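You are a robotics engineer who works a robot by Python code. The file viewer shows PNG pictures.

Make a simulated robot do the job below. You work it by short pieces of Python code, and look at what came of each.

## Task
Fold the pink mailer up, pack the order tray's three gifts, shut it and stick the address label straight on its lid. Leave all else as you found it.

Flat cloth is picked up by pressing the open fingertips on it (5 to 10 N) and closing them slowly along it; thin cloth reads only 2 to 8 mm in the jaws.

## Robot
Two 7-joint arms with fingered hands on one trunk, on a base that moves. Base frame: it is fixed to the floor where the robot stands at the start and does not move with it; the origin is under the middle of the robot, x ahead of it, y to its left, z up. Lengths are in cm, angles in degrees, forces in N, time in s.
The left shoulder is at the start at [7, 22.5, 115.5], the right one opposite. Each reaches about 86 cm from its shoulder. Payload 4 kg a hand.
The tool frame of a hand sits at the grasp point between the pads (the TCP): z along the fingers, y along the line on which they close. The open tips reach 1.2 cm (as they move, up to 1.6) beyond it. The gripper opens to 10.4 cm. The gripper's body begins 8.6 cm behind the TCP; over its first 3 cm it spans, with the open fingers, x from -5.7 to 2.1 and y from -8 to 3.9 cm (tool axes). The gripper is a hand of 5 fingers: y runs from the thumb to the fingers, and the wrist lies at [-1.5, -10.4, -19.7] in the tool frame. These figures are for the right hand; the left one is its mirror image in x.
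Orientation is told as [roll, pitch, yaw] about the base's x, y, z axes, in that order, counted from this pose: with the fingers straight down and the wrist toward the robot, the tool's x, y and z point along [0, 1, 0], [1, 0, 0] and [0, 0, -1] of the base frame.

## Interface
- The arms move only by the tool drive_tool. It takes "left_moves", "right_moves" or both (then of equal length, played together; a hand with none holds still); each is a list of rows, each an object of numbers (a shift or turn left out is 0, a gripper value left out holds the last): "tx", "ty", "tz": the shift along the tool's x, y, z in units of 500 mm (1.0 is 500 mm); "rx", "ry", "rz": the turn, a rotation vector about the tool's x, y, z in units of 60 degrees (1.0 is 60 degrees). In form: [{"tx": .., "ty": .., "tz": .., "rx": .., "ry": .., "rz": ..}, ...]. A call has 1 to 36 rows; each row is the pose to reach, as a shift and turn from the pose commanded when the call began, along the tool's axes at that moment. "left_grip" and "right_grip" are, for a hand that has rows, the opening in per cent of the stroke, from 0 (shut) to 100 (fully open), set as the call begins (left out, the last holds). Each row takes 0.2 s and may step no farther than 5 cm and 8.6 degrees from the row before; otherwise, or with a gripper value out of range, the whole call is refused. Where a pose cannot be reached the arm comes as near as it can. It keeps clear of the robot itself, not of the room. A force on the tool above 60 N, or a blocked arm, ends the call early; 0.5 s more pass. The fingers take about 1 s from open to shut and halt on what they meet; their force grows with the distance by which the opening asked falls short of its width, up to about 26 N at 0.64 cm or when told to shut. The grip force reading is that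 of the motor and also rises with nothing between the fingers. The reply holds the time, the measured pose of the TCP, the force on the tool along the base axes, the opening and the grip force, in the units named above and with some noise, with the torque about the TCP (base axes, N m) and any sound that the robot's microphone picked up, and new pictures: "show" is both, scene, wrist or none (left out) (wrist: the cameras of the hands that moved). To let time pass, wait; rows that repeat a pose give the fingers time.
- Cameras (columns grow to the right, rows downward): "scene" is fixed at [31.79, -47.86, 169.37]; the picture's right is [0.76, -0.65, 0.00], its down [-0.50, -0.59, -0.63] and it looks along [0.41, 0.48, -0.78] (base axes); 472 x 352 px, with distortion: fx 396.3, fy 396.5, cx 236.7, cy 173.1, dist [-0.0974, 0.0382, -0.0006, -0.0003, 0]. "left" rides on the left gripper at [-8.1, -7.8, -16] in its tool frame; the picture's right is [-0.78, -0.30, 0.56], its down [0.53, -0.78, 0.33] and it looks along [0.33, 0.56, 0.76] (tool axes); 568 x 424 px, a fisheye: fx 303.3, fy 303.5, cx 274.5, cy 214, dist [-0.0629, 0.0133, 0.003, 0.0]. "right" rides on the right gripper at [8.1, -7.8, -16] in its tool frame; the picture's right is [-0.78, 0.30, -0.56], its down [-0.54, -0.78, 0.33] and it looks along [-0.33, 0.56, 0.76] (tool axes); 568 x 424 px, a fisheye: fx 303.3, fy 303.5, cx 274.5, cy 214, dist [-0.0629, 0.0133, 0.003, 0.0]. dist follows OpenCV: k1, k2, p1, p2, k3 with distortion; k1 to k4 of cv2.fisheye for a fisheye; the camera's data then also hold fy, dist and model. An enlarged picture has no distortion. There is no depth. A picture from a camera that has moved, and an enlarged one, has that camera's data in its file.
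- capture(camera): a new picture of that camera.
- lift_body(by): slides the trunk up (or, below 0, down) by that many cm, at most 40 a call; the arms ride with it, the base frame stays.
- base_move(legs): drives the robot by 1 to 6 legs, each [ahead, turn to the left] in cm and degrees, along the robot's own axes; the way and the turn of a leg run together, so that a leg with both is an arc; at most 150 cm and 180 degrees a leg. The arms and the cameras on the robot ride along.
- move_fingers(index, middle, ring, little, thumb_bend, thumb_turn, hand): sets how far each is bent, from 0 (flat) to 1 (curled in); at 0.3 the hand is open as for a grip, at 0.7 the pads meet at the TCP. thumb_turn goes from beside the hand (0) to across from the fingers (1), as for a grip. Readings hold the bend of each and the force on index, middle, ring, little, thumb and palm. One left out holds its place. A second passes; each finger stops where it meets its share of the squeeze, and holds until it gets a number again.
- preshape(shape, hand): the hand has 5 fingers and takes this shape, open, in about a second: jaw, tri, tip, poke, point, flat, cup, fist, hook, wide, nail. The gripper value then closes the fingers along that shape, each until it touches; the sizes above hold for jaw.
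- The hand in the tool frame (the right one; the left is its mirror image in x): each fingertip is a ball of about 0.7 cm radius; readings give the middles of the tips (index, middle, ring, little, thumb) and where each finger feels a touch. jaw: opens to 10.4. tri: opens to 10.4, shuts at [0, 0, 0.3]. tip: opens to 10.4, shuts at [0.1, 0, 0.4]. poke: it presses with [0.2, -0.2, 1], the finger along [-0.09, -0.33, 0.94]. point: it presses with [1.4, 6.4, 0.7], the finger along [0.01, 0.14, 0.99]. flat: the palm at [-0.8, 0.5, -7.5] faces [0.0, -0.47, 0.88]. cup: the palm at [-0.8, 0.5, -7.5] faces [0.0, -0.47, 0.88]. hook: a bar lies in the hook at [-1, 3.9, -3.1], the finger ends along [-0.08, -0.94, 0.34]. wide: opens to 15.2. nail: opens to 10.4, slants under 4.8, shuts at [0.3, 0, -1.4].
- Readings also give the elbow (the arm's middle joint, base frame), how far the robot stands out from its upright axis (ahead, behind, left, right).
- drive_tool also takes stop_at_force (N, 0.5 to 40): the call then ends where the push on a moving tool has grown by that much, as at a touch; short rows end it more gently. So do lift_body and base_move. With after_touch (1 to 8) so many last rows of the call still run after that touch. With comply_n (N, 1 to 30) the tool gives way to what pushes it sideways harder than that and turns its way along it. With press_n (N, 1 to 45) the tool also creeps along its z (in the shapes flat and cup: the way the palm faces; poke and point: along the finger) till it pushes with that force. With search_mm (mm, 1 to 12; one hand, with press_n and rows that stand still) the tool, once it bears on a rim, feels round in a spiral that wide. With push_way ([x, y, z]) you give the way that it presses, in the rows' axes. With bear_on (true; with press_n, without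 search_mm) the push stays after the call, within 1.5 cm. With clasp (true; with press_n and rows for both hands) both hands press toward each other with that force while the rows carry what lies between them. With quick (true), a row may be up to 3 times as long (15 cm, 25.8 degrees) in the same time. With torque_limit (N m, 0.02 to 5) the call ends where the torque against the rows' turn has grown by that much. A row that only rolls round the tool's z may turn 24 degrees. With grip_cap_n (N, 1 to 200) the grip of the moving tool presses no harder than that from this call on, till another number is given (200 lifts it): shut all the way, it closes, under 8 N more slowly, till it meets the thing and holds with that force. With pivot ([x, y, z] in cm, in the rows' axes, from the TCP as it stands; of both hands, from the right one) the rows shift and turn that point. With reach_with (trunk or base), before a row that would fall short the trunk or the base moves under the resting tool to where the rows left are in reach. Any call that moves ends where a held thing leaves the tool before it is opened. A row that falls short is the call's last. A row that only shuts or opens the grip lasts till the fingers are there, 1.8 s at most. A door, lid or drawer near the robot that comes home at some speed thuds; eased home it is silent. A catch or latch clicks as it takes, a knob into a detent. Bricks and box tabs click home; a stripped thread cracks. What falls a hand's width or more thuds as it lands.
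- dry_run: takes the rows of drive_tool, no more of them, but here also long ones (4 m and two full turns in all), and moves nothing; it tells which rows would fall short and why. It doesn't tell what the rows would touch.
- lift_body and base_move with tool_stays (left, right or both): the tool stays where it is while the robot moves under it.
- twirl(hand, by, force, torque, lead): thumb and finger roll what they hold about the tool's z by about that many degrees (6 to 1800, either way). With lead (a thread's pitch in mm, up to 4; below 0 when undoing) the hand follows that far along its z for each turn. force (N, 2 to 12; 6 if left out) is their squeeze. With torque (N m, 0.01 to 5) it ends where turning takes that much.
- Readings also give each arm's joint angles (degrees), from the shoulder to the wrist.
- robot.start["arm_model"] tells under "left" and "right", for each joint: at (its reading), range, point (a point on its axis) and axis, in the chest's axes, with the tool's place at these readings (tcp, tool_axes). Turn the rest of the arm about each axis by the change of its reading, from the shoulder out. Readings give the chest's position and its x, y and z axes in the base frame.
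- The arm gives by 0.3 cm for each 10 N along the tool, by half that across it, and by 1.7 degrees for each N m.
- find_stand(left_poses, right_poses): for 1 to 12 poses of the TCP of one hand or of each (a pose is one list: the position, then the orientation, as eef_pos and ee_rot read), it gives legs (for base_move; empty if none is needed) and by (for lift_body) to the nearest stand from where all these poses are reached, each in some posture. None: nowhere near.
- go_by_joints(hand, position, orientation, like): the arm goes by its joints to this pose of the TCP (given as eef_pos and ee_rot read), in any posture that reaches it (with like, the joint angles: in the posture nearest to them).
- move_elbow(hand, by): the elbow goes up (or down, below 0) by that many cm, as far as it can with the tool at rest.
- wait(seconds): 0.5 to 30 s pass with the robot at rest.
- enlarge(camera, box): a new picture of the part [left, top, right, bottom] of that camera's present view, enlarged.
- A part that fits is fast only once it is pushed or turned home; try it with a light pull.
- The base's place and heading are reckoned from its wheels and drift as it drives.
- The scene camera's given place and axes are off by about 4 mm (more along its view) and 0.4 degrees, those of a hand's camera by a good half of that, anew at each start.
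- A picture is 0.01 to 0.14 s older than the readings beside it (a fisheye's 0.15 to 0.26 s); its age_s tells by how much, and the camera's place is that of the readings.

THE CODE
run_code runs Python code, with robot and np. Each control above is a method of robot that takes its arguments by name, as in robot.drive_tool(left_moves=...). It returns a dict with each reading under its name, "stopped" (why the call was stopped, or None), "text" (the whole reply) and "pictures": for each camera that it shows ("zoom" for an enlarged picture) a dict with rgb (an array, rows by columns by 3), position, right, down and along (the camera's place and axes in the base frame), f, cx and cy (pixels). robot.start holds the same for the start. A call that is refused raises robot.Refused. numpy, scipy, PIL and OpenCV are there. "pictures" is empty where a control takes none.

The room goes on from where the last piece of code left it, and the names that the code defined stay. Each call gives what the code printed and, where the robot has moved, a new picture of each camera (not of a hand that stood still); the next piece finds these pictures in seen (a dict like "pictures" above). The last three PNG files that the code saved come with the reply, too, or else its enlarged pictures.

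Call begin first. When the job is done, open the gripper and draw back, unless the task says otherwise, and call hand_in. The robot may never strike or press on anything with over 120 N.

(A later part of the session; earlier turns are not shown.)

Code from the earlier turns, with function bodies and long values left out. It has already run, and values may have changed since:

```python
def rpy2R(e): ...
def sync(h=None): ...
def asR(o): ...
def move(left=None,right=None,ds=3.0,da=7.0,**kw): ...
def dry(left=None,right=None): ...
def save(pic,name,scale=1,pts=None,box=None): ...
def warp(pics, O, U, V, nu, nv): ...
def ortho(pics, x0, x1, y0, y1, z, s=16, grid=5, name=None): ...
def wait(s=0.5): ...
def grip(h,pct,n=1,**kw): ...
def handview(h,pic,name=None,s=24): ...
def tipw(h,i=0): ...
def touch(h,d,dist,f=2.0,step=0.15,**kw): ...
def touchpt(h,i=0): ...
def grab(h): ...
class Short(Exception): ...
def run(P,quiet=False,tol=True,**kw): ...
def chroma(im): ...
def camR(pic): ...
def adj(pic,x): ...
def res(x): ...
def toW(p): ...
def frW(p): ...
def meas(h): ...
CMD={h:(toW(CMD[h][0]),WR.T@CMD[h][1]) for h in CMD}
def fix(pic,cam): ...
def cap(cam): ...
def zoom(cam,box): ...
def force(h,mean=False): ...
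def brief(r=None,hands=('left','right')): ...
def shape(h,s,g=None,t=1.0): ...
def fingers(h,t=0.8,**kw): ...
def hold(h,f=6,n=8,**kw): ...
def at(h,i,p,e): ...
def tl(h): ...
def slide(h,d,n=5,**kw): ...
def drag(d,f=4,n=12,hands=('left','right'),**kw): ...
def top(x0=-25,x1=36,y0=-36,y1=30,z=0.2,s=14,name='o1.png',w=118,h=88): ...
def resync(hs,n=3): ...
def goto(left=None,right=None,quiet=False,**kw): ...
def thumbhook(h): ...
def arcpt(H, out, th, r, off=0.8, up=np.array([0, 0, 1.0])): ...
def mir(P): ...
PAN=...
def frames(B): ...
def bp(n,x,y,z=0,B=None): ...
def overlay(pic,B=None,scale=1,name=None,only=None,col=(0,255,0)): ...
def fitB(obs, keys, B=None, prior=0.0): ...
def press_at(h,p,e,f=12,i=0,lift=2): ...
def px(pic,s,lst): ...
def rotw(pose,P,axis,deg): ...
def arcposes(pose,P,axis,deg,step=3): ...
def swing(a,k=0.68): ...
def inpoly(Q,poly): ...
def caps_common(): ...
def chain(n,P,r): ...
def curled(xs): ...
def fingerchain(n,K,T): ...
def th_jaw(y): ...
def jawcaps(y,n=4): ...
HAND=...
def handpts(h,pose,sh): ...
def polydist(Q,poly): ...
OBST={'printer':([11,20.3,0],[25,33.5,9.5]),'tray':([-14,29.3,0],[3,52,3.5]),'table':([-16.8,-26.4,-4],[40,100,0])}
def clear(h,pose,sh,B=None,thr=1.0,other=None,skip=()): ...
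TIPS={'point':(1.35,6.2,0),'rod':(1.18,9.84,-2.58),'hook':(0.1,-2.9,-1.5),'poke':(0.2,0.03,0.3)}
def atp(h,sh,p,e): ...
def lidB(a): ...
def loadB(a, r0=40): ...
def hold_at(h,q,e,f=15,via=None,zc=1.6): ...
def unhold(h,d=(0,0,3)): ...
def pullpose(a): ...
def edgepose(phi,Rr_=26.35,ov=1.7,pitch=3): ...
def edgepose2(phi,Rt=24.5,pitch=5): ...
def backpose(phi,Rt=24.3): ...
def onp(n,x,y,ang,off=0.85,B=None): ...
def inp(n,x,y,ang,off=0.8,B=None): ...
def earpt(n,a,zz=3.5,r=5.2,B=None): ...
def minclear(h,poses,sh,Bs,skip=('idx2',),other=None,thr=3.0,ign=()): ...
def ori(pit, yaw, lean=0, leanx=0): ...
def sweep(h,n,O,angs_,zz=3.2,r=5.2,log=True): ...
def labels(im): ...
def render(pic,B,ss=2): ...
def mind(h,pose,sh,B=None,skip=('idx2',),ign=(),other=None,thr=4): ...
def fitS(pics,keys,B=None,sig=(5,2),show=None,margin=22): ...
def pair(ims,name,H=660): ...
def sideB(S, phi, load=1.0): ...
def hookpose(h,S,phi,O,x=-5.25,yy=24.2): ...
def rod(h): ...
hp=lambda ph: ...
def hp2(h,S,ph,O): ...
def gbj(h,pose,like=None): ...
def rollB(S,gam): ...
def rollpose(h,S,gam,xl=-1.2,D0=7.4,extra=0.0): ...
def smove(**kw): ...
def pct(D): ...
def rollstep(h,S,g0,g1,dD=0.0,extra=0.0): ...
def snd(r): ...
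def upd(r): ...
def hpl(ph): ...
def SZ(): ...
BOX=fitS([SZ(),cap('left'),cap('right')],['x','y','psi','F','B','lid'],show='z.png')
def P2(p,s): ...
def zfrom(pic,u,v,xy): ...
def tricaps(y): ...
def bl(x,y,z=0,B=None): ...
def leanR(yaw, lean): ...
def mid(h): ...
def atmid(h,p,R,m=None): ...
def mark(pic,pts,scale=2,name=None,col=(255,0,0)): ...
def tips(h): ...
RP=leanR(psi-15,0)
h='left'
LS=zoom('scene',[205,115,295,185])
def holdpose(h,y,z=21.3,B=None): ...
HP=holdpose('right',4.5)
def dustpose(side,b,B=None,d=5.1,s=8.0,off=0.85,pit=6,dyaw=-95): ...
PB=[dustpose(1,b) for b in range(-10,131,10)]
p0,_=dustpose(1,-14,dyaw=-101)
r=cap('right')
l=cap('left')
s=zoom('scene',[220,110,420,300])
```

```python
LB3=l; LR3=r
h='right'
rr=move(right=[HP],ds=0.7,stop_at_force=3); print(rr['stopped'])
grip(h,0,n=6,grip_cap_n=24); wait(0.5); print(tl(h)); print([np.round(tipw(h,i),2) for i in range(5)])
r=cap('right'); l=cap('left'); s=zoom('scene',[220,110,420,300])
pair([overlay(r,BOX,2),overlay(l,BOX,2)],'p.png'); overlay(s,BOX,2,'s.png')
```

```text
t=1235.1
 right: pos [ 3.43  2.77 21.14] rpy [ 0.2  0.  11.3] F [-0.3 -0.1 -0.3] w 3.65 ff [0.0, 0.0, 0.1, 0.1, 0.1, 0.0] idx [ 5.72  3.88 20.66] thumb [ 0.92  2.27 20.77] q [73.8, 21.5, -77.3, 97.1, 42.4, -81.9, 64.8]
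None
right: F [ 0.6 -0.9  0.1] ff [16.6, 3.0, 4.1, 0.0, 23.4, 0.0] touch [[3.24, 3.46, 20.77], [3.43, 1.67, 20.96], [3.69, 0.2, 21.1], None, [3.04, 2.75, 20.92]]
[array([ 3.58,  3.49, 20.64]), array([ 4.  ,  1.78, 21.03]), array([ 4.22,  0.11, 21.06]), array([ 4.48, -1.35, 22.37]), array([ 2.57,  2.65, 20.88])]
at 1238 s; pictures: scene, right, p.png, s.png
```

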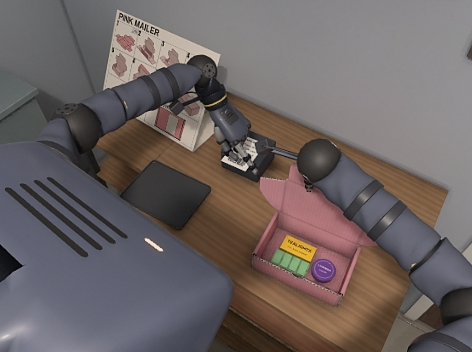

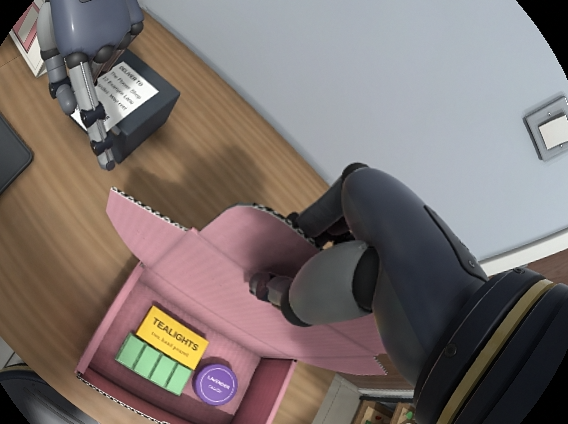

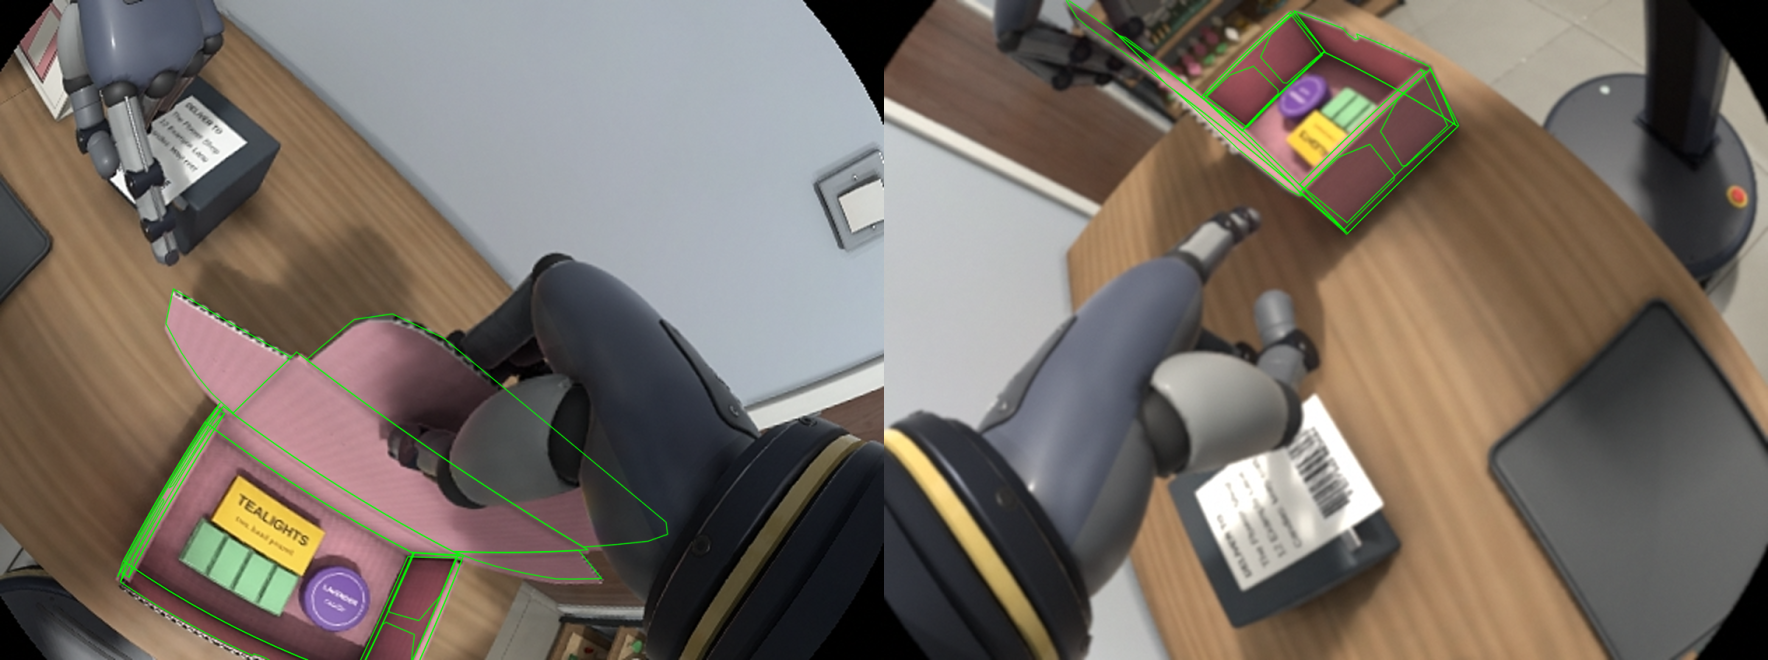

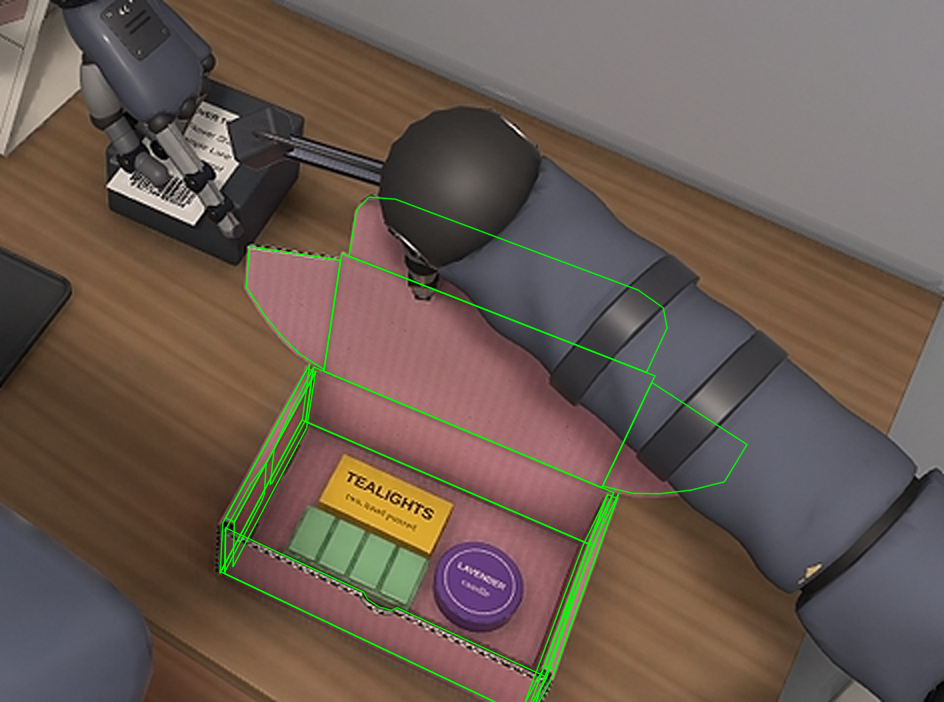

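```python
hold('right',8,n=8); print(tl('right'))
h='left'
TIPS['rod']=(1.16,9.7,-2.48)
def dsweep(side,b0,b1,n=None,B=None,**kw):
    h='left' if side>0 else 'right'; n=n or max(1,int(abs(b1-b0)/5))
    P=[dustpose(side,b,B,dyaw=-101,**kw)[0] for b in np.linspace(b0,b1,n+1)[1:]]
    return run({h:P},quiet=True,stop_at_force=9)
move(left=[dustpose(1,-12,dyaw=-101)[0]],ds=1,quiet=True); resync(['left'],2); move(left=[dustpose(1,-10,dyaw=-101)[0]],quiet=True)
b=-10
for b1 in (15,40,70):
    r=dsweep(1,b,b1); b=b1; wait(.5); print(b,r['stopped'],tl('left'),'|',np.round(force('right',True),1))
    if r['stopped']: break
r=cap('right'); l=cap('left'); s=zoom('scene',[220,110,420,300]); Bx=dict(BOX,DL=b)
pair([overlay(r,Bx,2),overlay(l,Bx,2)],'p.png'); overlay(s,Bx,2,'s.png')
```

```text
t=1239.8
 right: pos [ 3.44  2.76 21.11] rpy [ 0.1 -0.4 11.5] F [ 0.3 -0.4  7.5] w 0.0 ff [17.4, 3.2, 4.4, 0.0, 25.1, 0.0] idx [ 3.69  3.5  20.74] thumb [ 2.57  2.66 20.82] q [73.6, 21.6, -77.3, 97.1, 41.9, -81.6, 64.7]
right: F [ 0.3 -0.4  7.5] ff [17.4, 3.2, 4.4, 0.0, 25.1, 0.0] touch [[3.31, 3.41, 20.7], [3.47, 1.69, 20.92], [3.68, 0.19, 21.12], None, [3.05, 2.74, 20.84]]
15 None left: F [ 1.7  0.2 -0. ] ff [1.8, 0.1, 0.0, 0.0, 0.0, 0.0] touch [[1.18, 12.68, 14.88], None, None, None, None] | [-0.7 -0.   8.1]
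40 None left: F [2.1 1.3 0.2] ff [2.2, 0.0, 0.0, 0.0, 0.0, 0.0] touch [[-0.79, 11.67, 15.12], None, None, None, None] | [-1.1 -0.4  8.4]
70 None left: F [-0.2  1.2  0.1] ff [1.3, 0.0, 0.0, 0.0, 0.1, 0.1] touch [[-2.46, 9.82, 14.86], None, None, None, None] | [-0.5 -0.1  7.7]
at 1249 s; pictures: scene, left, p.png, s.png
```

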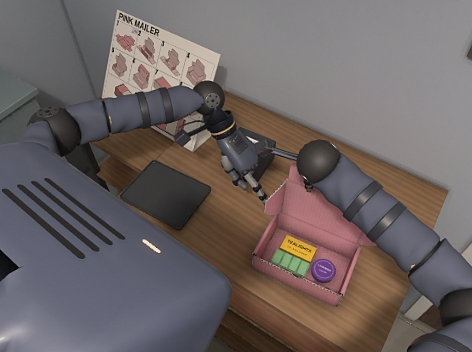

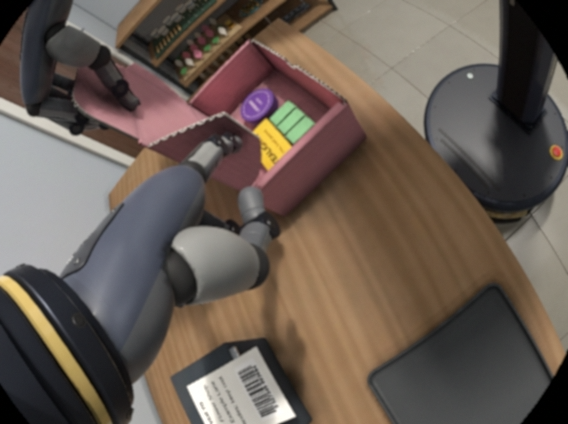

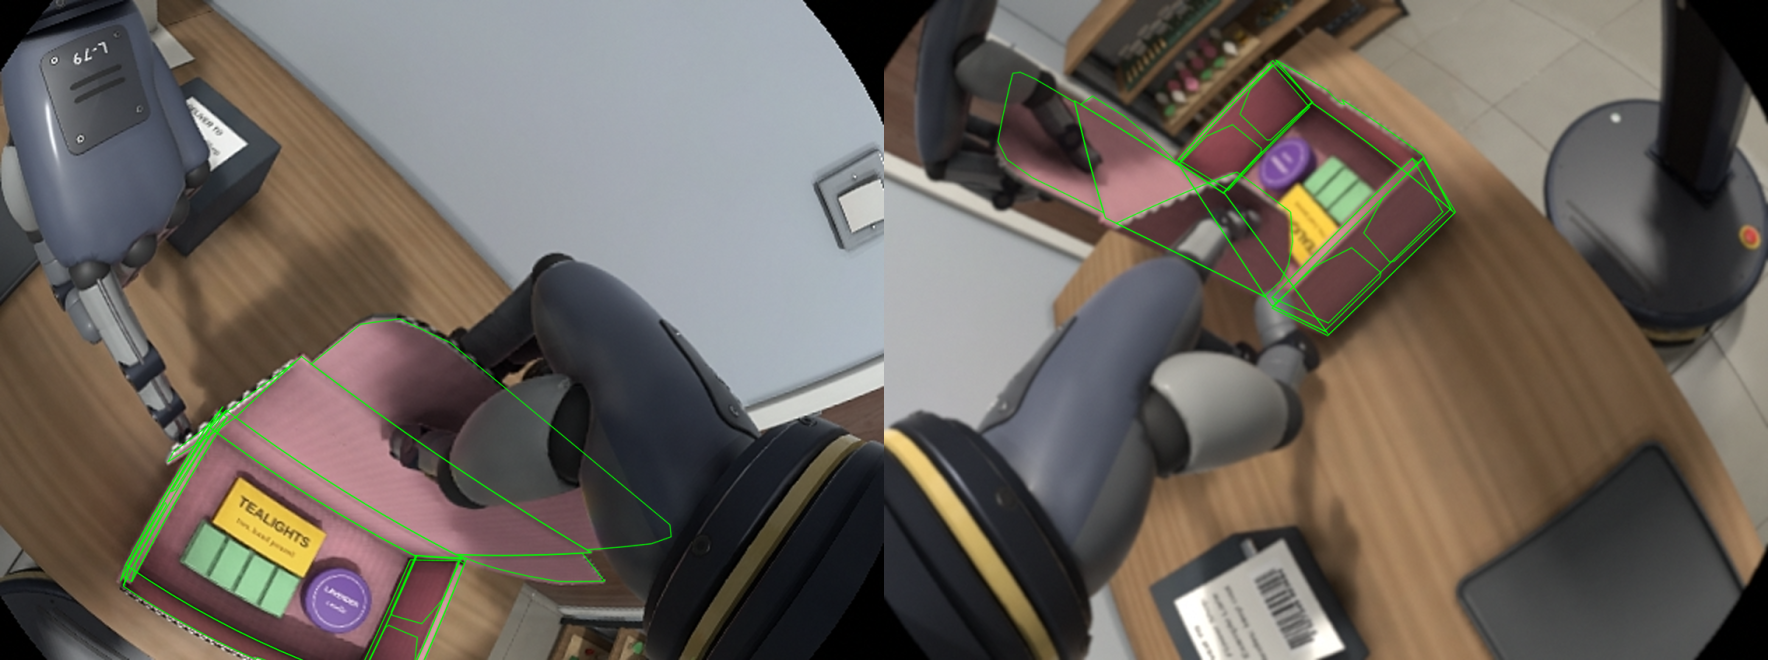

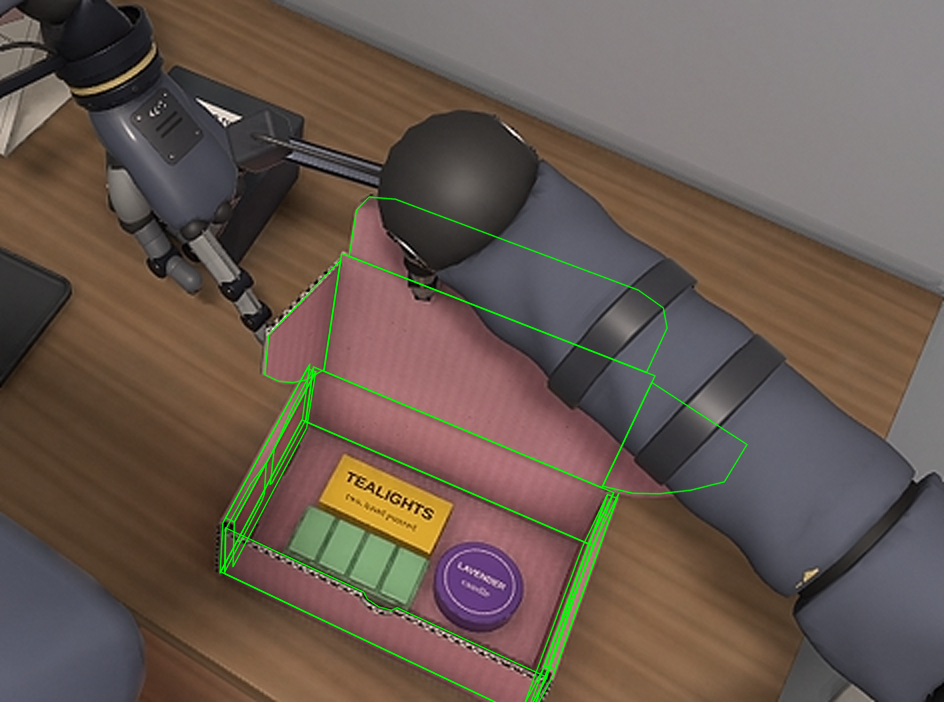

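```python
r=dsweep(1,70,112); wait(.5); print(r['stopped'],tl('left'))
s0=zoom('scene',[220,110,420,300]); a=overlay(s0,dict(BOX,DL=112),2)
r=dsweep(1,112,55,n=7); wait(1.0); print(tl('left'))
r=cap('right'); l=cap('left'); s=zoom('scene',[220,110,420,300])
Bx=fitS([r,s],['DL'],dict(BOX,DL=82))
pair([overlay(r,Bx,2),overlay(l,Bx,2)],'p.png'); pair([a,overlay(s,Bx,2)],'s.png')
```

```text
None left: F [-1.   1.  -0.5] ff [1.6, 0.1, 0.1, 0.1, 0.0, 0.0] touch [[-2.2, 5.67, 15.13], None, None, None, None]
left: F [-0.2 -0.   0.2] ff [0.0, 0.0, 0.0, 0.1, 0.1, 0.0] touch [None, None, None, None, None]
{'DL': 76.52} cost 12.4
at 1255 s; pictures: scene, left, p.png, s.png
```

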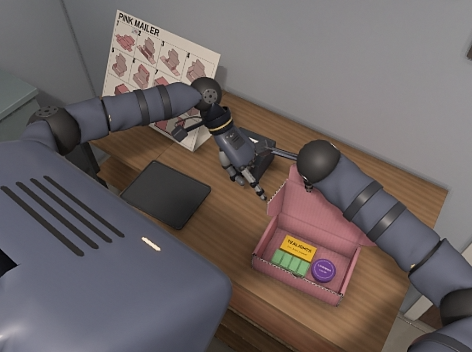

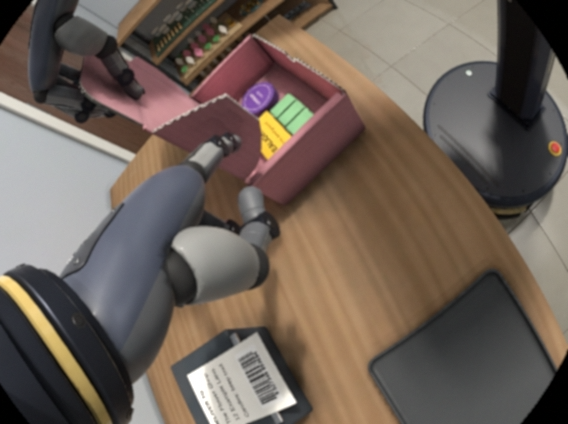

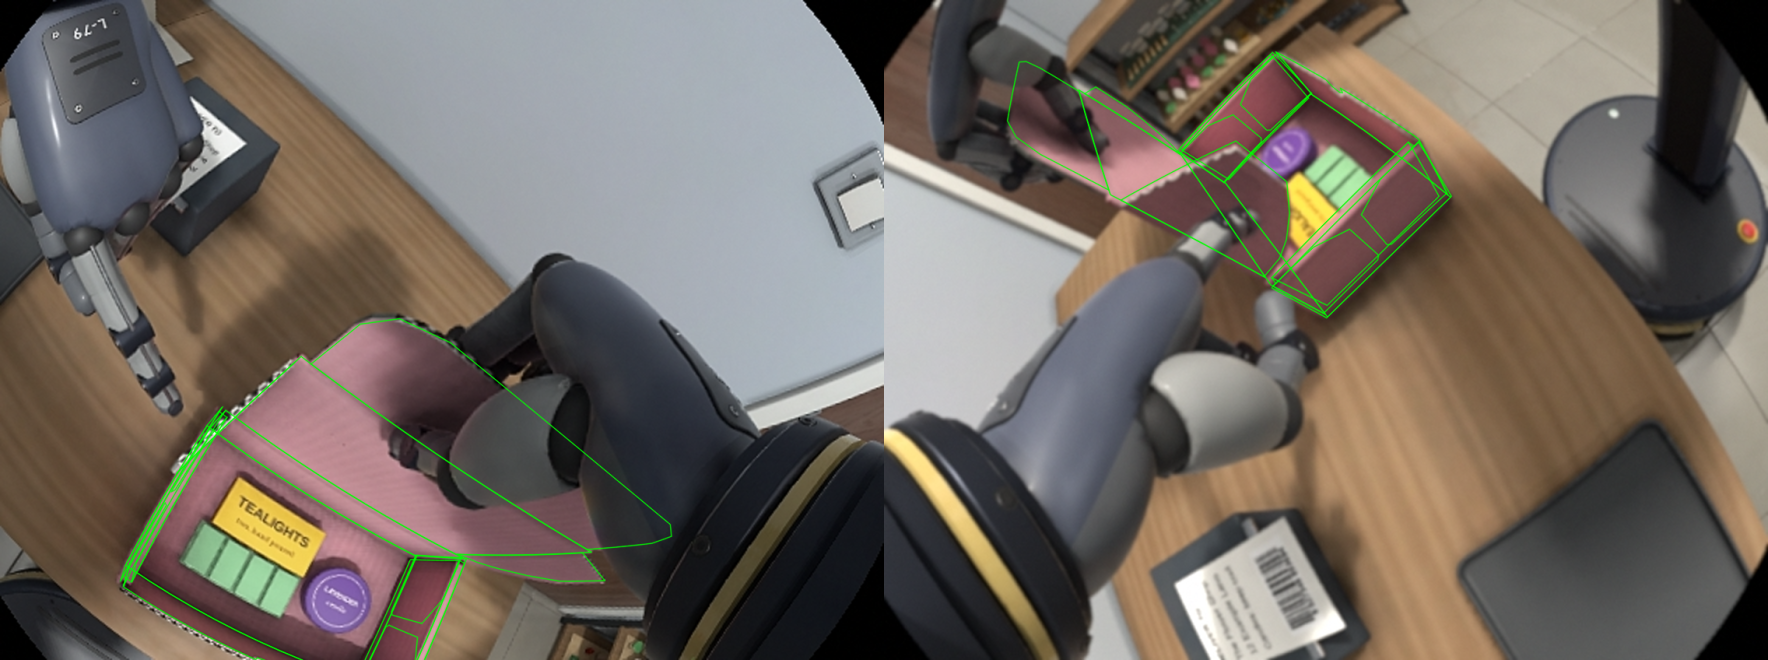

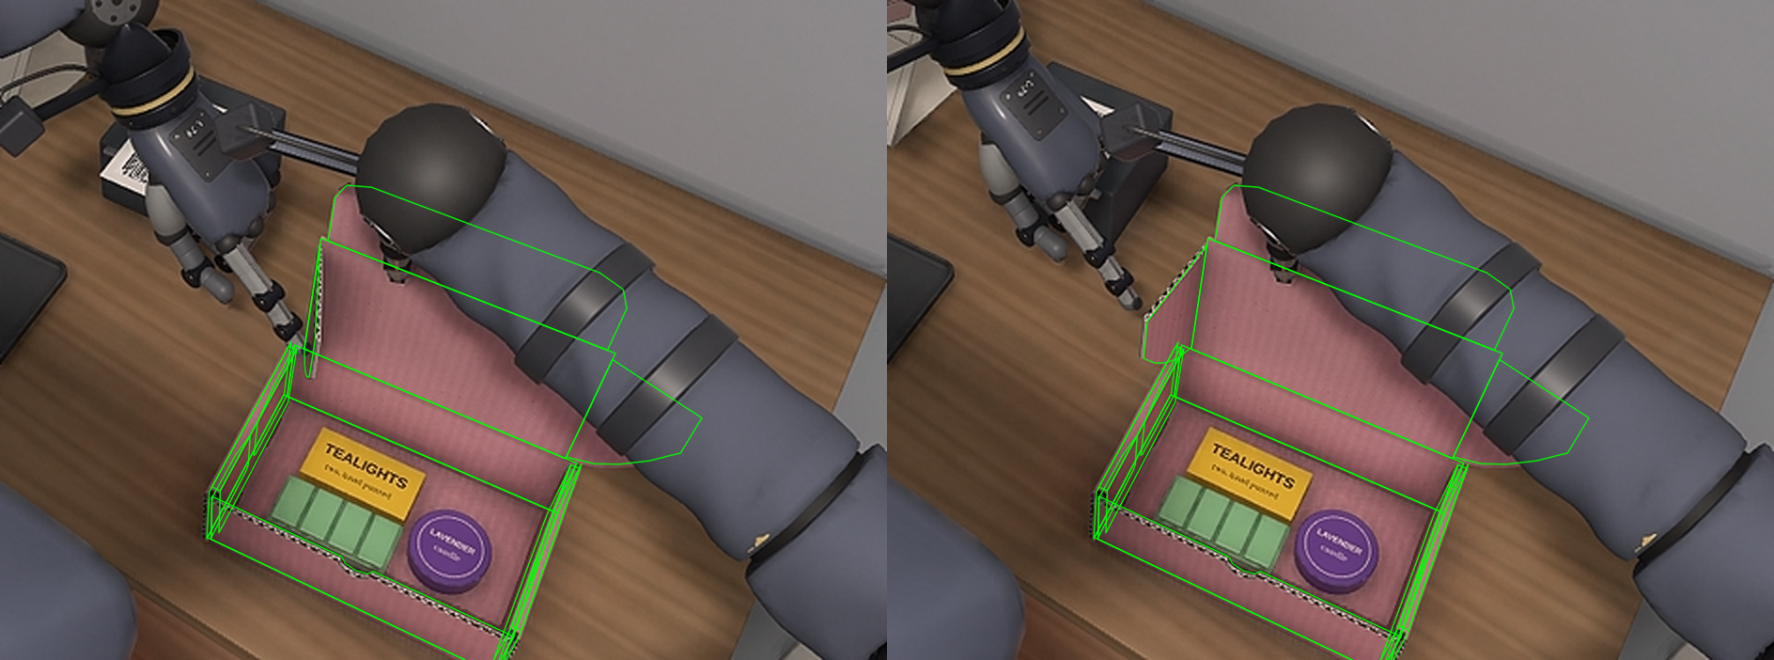

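```python
r=dsweep(1,55,126); wait(.5); print(r['stopped'],tl('left'))
s0=zoom('scene',[220,110,420,300]); a=overlay(s0,dict(BOX,DL=126),2)
r=dsweep(1,126,65,n=7); wait(2.0); print(tl('left'))
r=cap('right'); l=cap('left'); s=zoom('scene',[220,110,420,300])
Bx=fitS([r,s],['DL'],dict(BOX,DL=90))
pair([overlay(r,Bx,2),overlay(l,Bx,2)],'p.png'); pair([a,overlay(s,Bx,2)],'s.png')
```

```text
None left: F [-1.3  0.5 -0. ] ff [1.8, 0.1, 0.0, 0.0, 0.1, 0.1] touch [[-1.47, 4.88, 15.14], None, None, None, None]
left: F [-0.   0.1 -0.2] ff [0.0, 0.0, 0.0, 0.0, 0.0, 0.1] touch [None, None, None, None, None]
{'DL': 88.86} cost 11.6
at 1264 s; pictures: scene, left, p.png, s.png
```

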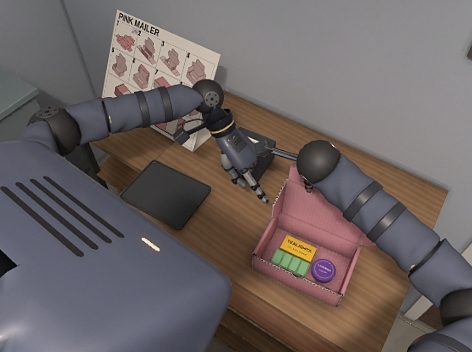

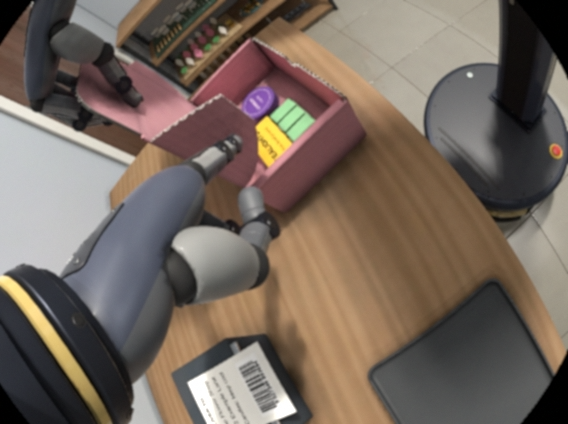

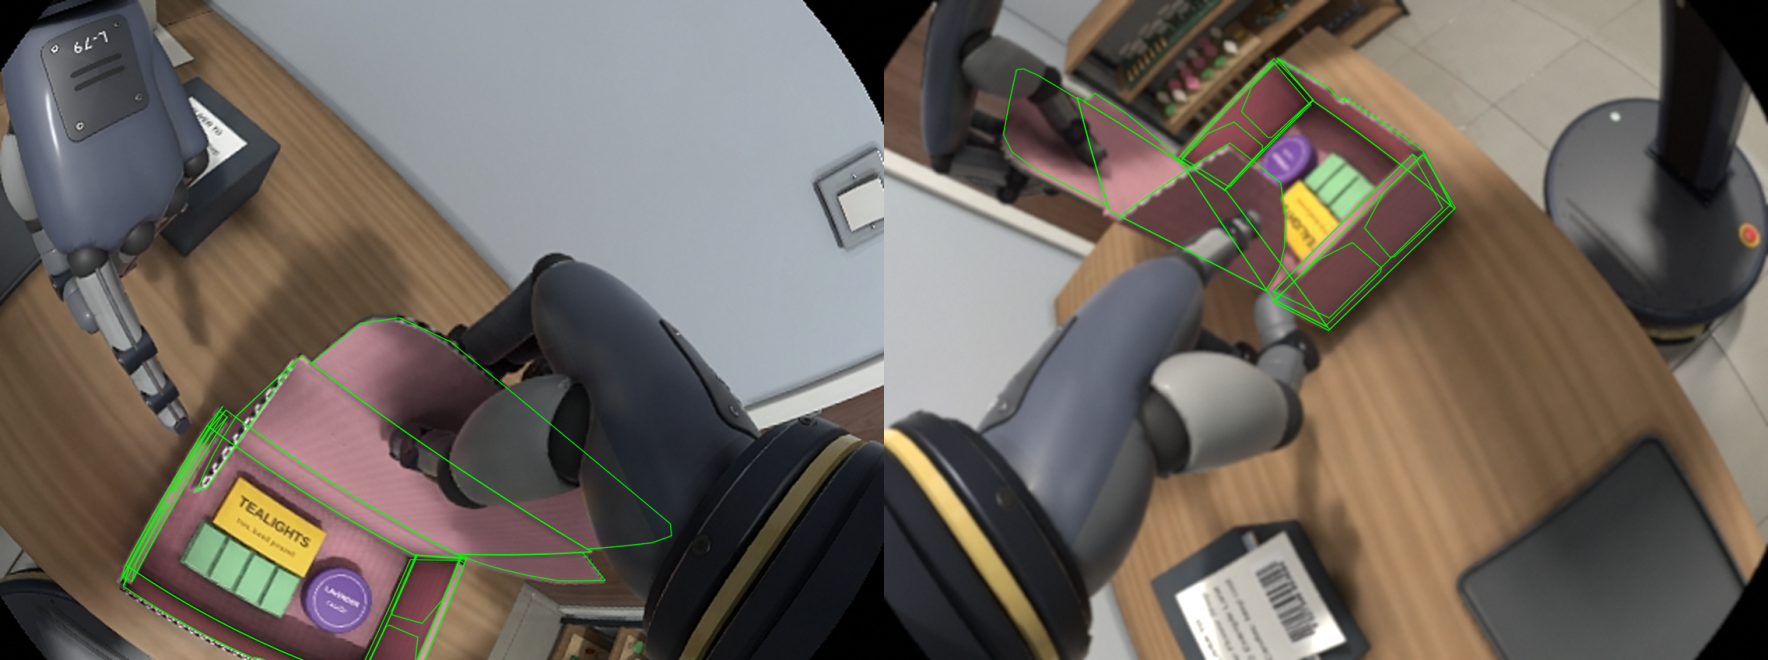

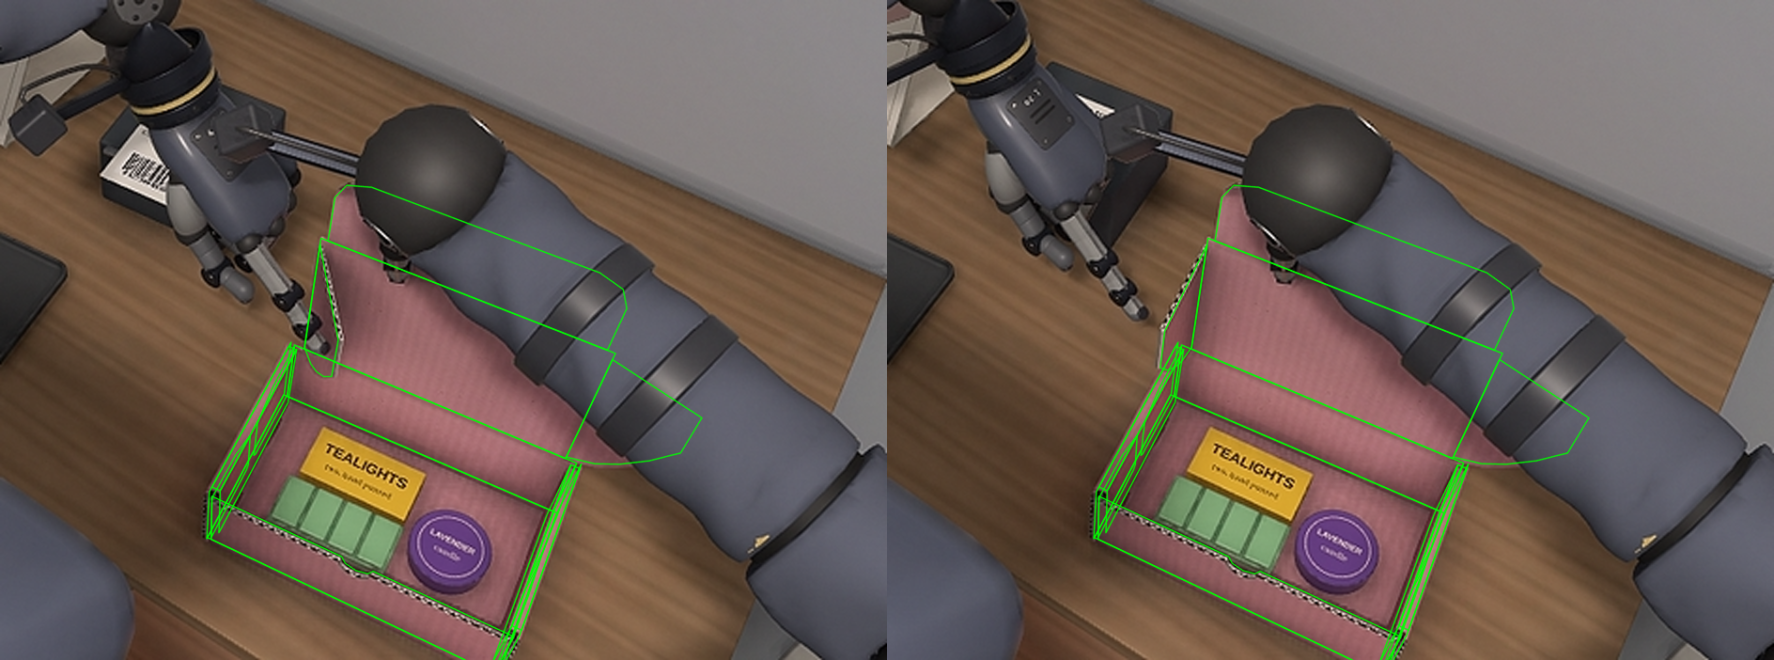

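```python
wait(15)
r=cap('right'); s=zoom('scene',[220,110,420,300])
B1=fitS([r],['DL'],dict(BOX,DL=89)); B2_=fitS([s],['DL'],dict(BOX,DL=89))
z1=zoom('right',[60,190,260,380]); z2=zoom('scene',[250,160,320,240])
pair([overlay(z1,dict(BOX,DL=89),2),overlay(z2,dict(BOX,DL=89),2)],'p.png')
```

```text
{'DL': 89.9} cost 7.8
{'DL': 89.02} cost 3.6
at 1279 s; pictures: scene, p.png
```

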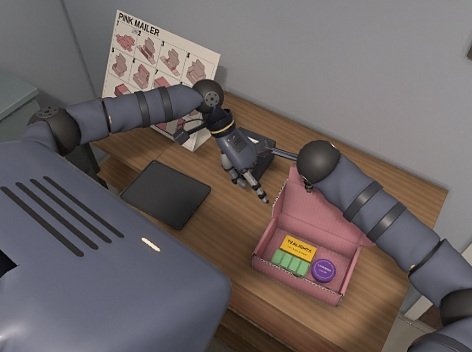

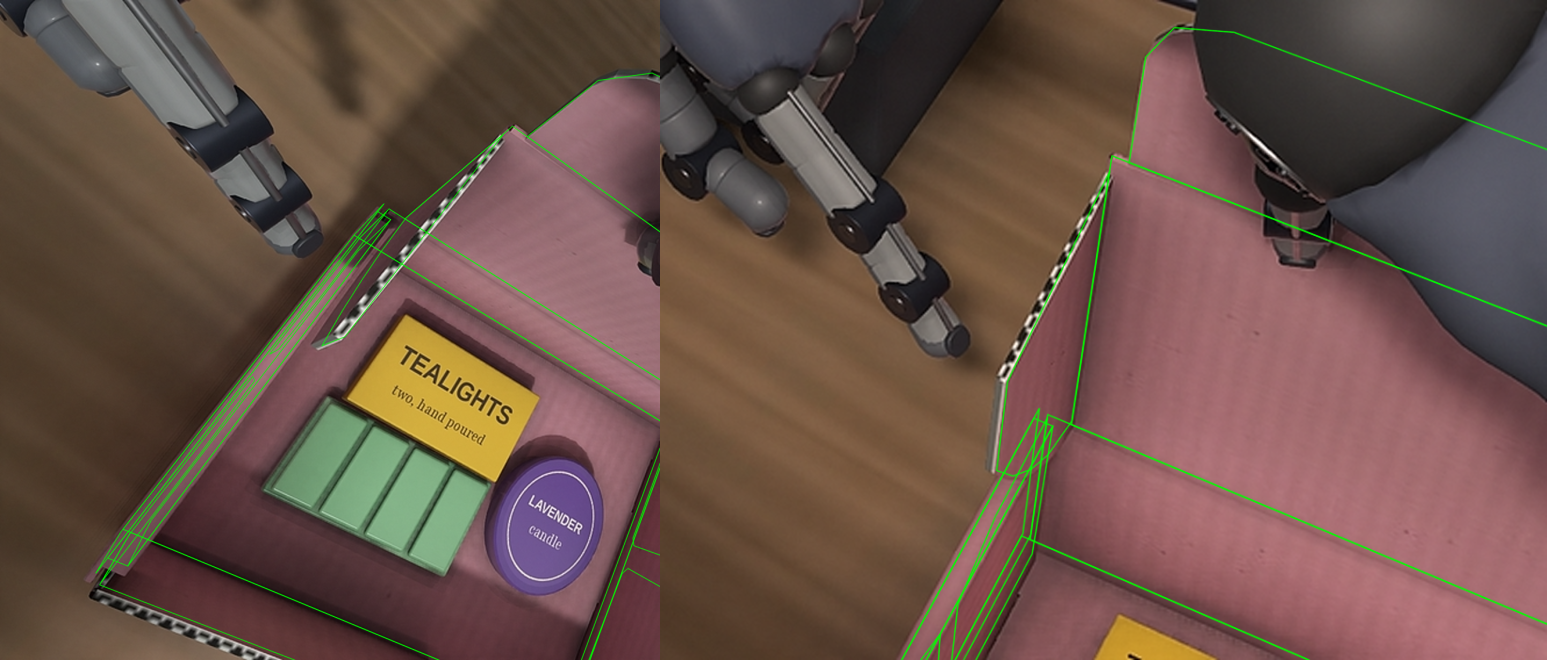

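```python
r=dsweep(1,65,129); wait(.5)
r=dsweep(1,129,65,n=7); wait(1.0)
r=cap('right'); s=zoom('scene',[220,110,420,300])
Bx=fitS([r,s],['DL'],dict(BOX,DL=91)); BOX['DL']=Bx['DL']
# release the lid: take the push off first, then open
sync('right'); slide('right',[0,0,0.1],2); wait(.5); print(tl('right'))
grip('right',38,n=4); wait(.5); print(tl('right'))
move(right=[(CMD['right'][0]+[0,0,9],CMD['right'][1])],left=[(CMD['left'][0]+[-2,5,4],CMD['left'][1])],ds=1.2)
s=SZ(); r=cap('right'); l=cap('left')
BOX=fitS([s,r,l],['x','y','psi','lid','T','DL'],BOX); overlay(s,BOX,2,'s.png'); pair([overlay(r,BOX,2),overlay(l,BOX,2)],'p.png')
```

```text
{'DL': 95.69} cost 19.3
right: F [-0.3 -0.1  6.7] ff [17.6, 2.4, 2.6, 0.0, 22.6, 0.0] touch [[3.17, 3.45, 20.67], [3.32, 1.91, 20.82], [3.6, -0.02, 21.03], None, [2.94, 2.82, 20.69]]
right: F [ 0.  -0.4  0. ] ff [0.1, 0.1, 0.0, 0.0, 0.0, 0.1] touch [None, None, None, None, None]
t=1292.6
 left: pos [-2.04 25.26 17.58] rpy [  0.2   5.8 -94.6] F [ 0.4 -0.4  0.1] w 4.73 ff [0.0, 0.0, 0.1, 0.1, 0.0, 0.1] idx [-4.03 15.58 19.12] thumb [-3.8  21.67 20.36] q [74.0, 47.4, -78.3, 81.9, 108.3, -75.4, -68.6]
 right: pos [ 3.36  2.72 29.79] rpy [-0.3 -0.1 11.4] F [ 1.   0.5 -0.6] w 3.96 ff [0.0, 0.0, 0.0, 0.0, 0.0, 0.0] idx [ 5.86  3.78 29.41] thumb [ 0.61  2.14 29.54] q [80.5, 20.3, -71.4, 97.2, 49.0, -89.5, 61.5]
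{'x': -3.44, 'y': -2.26, 'psi': 6.03, 'lid': -0.19, 'T': 0.37, 'DL': 95.86} cost 4.2
at 1293 s; pictures: scene, right, left, s.png, p.png
```

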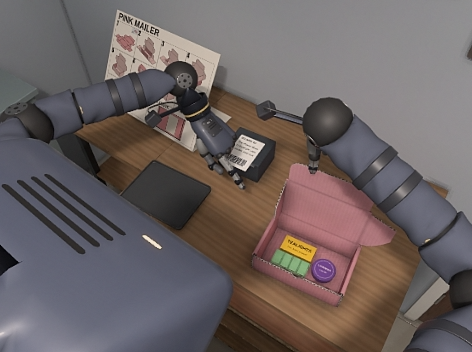

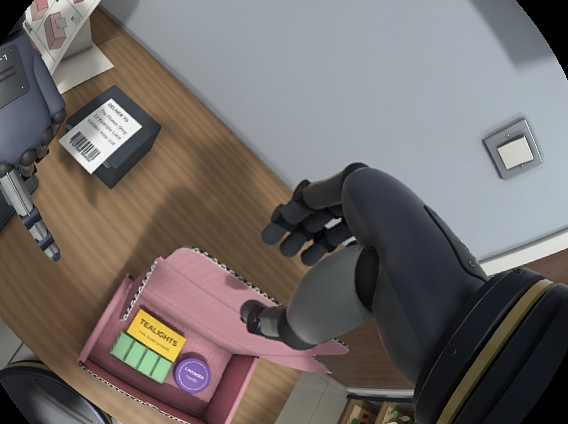

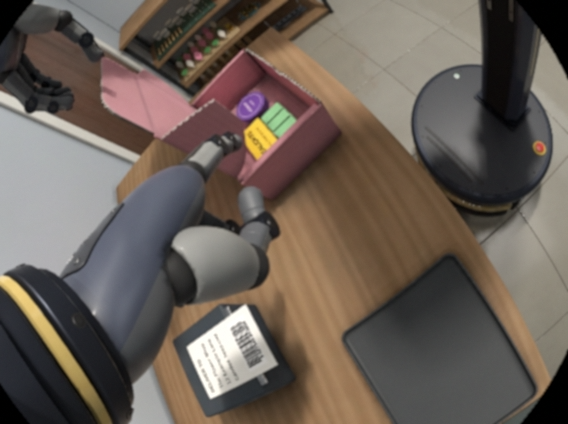

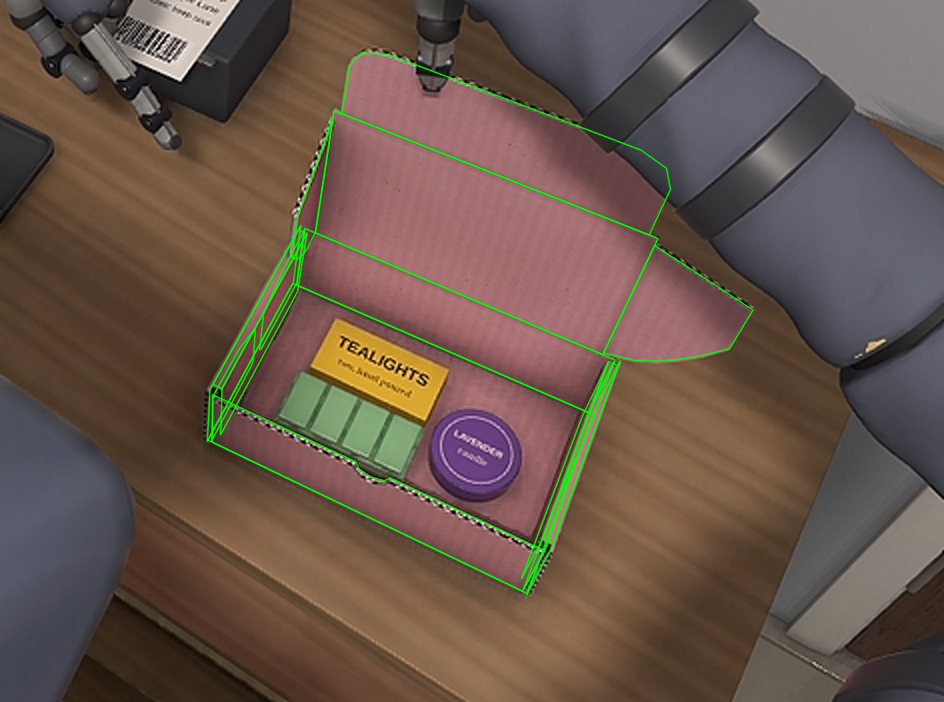

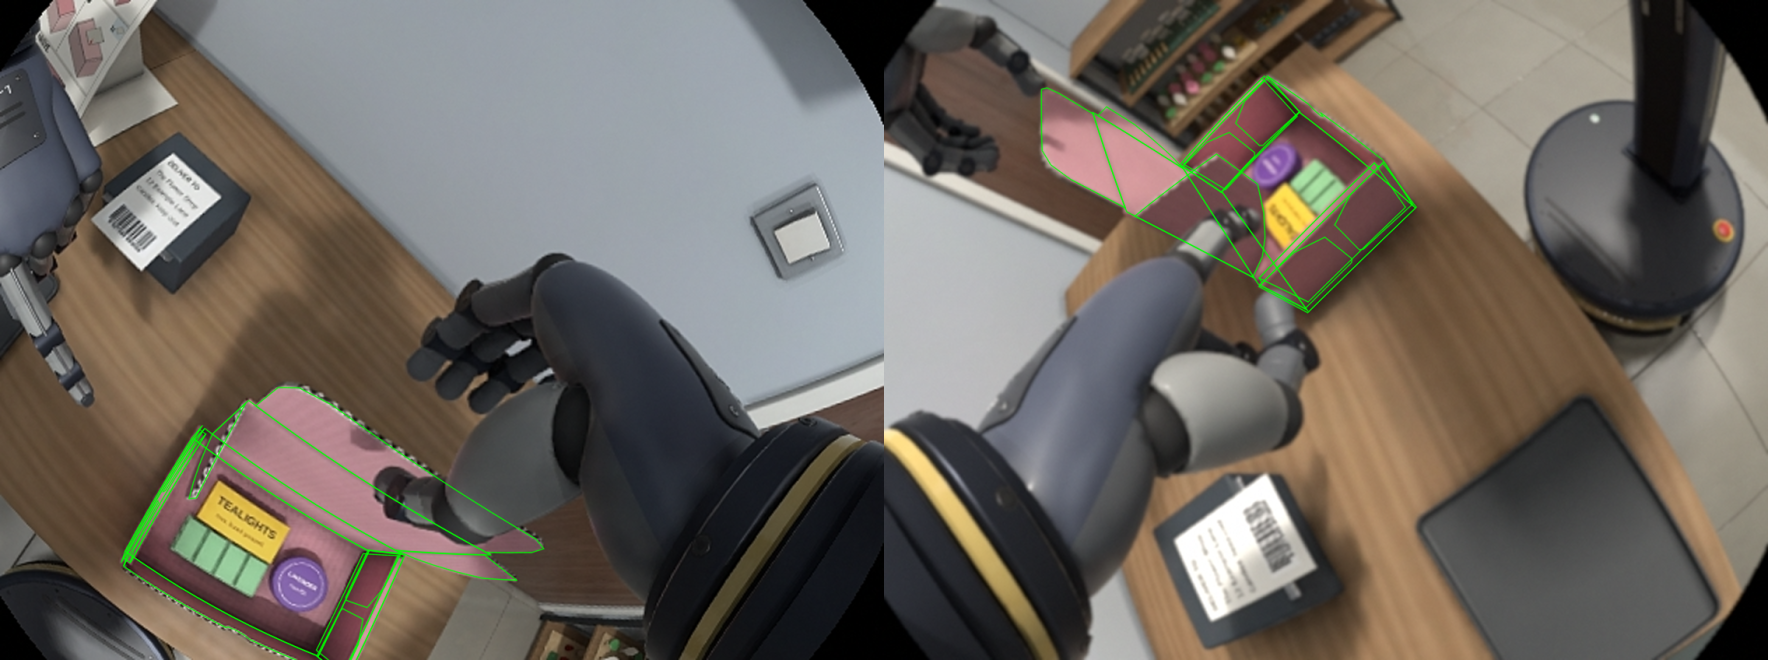

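```python
BOX.update(lid=0,T=0,DL=95)
HPL=holdpose('left',-4.5); print(HPL[0])
dry(left=[((-6,15,30),(0,0,-40)),(HPL[0]+[0,0,8],HPL[1]),HPL])
for pit,dy in ((6,-101),(6,-90),(20,-92),(35,-80),(45,-60)):
    PB=[dustpose(-1,b,pit=pit,dyaw=dy) for b in range(-12,131,10)]
    print(pit,dy,minclear('right',[p for p,_ in PB],'rod',[b for _,b in PB],skip=(),other=('left',HPL,jawcaps(0.85))))
    dry(right=[((-2,-22,28),(0,0,60)),(PB[0][0][0]+[0,-3,1],PB[0][0][1])]+[p for p,_ in PB])
```

```text
[ 3.88 -6.01 21.3 ]
left hand would fall short: row 2, 3 (row 2: the arm would meet the other arm; short by 10.1 cm and 17.0 degrees; the last pose is in reach with the trunk moved by 5.0 cm; with reach_with the robot looks for a place from which the rows are in reach)
left fingertips at the last pose, as now bent (base frame): [[89.4, -25.1, 103.9], [78.9, -25.9, 107.1], [78.3, -24.6, 107.5], [77.8, -23.4, 108.0], [83.5, -27.1, 104.5]]
6 -101 {'idx1-DR': -0.1, 'idx2-DR': -0.1, 'idx0-DR': 0.8, 'curl0-lid': 1.7}
every row is in reach
right fingertips at the last pose, as now bent (base frame): [[80.9, -37.0, 92.9], [82.3, -36.1, 92.9], [83.6, -35.1, 93.3], [84.8, -34.0, 94.4], [84.4, -41.2, 93.6]]
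6 -90 {'idx1-DR': -0.3, 'idx2-DR': -0.1, 'idx0-DR': 0.7, 'curl0-lid': 2.6}
every row is in reach
right fingertips at the last pose, as now bent (base frame): [[79.7, -37.7, 92.9], [81.3, -37.1, 92.9], [82.8, -36.4, 93.3], [84.1, -35.5, 94.5], [82.3, -42.6, 93.6]]
20 -92 {'idx1-DR': -0.1, 'idx2-DR': -0.1, 'idx0-DR': 0.8, 'palm-T': 1.0}
every row is in reach
right fingertips at the last pose, as now bent (base frame): [[80.1, -37.9, 94.7], [81.6, -37.2, 94.7], [83.0, -36.4, 95.1], [84.2, -35.2, 96.2], [82.7, -42.3, 96.8]]
35 -80 {'stalk-other': -3.2, 'cam-other': -1.8, 'flange-other': -1.7, 'wrist-other': -1.4}
every row is in reach
right fingertips at the last pose, as now bent (base frame): [[78.6, -38.2, 96.7], [80.2, -37.9, 96.7], [81.7, -37.3, 97.0], [83.1, -36.2, 97.9], [80.0, -42.4, 100.0]]
45 -60 {'stalk-other': -4.4, 'cam-other': -4.3, 'flange-other': -3.1, 'wrist-other': -2.0}
every row is in reach
right fingertips at the last pose, as now bent (base frame): [[76.0, -38.1, 98.0], [77.7, -38.4, 98.0], [79.4, -38.3, 98.2], [81.1, -37.5, 98.9], [76.1, -41.9, 102.0]]
at 1293 s; pictures: scene
```

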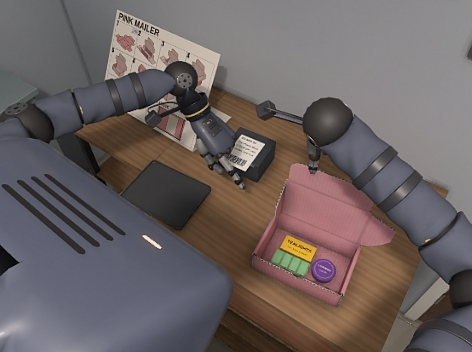

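```python
move(right=[((2,-10,31),(0,0,30)),((0,-27,29),(0,0,70))],quiet=True)
rod('right'); shape('left','jaw',35,t=1.0)
p0,_=dustpose(-1,-14,dyaw=-101)
goto(right=[((2,-31,22),(0,6,95)),(p0[0]+[0,-3.5,0.5],p0[1])],left=[((-7,18,31),(0,0,-50)),(HPL[0]+[0,0,8.5],HPL[1])])
r=cap('right'); l=cap('left'); s=SZ()
pair([overlay(r,BOX,2),overlay(l,BOX,2)],'p.png'); overlay(s,BOX,2,'s.png')
print([np.round(tipw('left',i),2) for i in range(5)],np.round(tipw('right',0),2))
```

```text
[[1.14, 9.57, -2.48], [-1.03, -0.69, -5.73], [-2.59, -0.97, -6.27], [-3.64, -1.04, -6.61], [1.12, 3.72, -3.4]] [0.0, 1.0, 1.0, 1.0, 1.0, 0.93]
t=1312.3
 left: pos [ 3.93 -6.21 29.78] rpy [-0.2 -0.1  1.5] F [ 0.2 -1.2  0.3] w 3.7 ff [0.1, 0.0, 0.0, 0.0, 0.0, 0.0] idx [ 6.49 -6.73 29.34] thumb [ 1.3  -6.32 29.51] q [93.3, 2.4, -87.0, 80.8, 56.6, -84.9, 77.2]
 right: pos [ 10.82 -28.37  14.22] rpy [ -0.1   6.4 106.8] F [-0.5 -0.1 -0.8] w 4.49 ff [0.0, 0.0, 0.0, 0.1, 0.1, 0.0] idx [  6.91 -19.33  15.62] thumb [  8.57 -24.79  17.18] q [76.4, 24.3, -66.2, 18.4, 97.5, -95.0, -111.2]
[array([ 6.49, -6.73, 29.34]), array([ 6.4 , -5.04, 29.41]), array([ 6.36, -3.41, 29.7 ]), array([ 6.65, -1.75, 31.01]), array([ 1.3 , -6.32, 29.51])] [  6.91 -19.33  15.62]
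at 1312 s; pictures: scene, right, left, p.png, s.png
```

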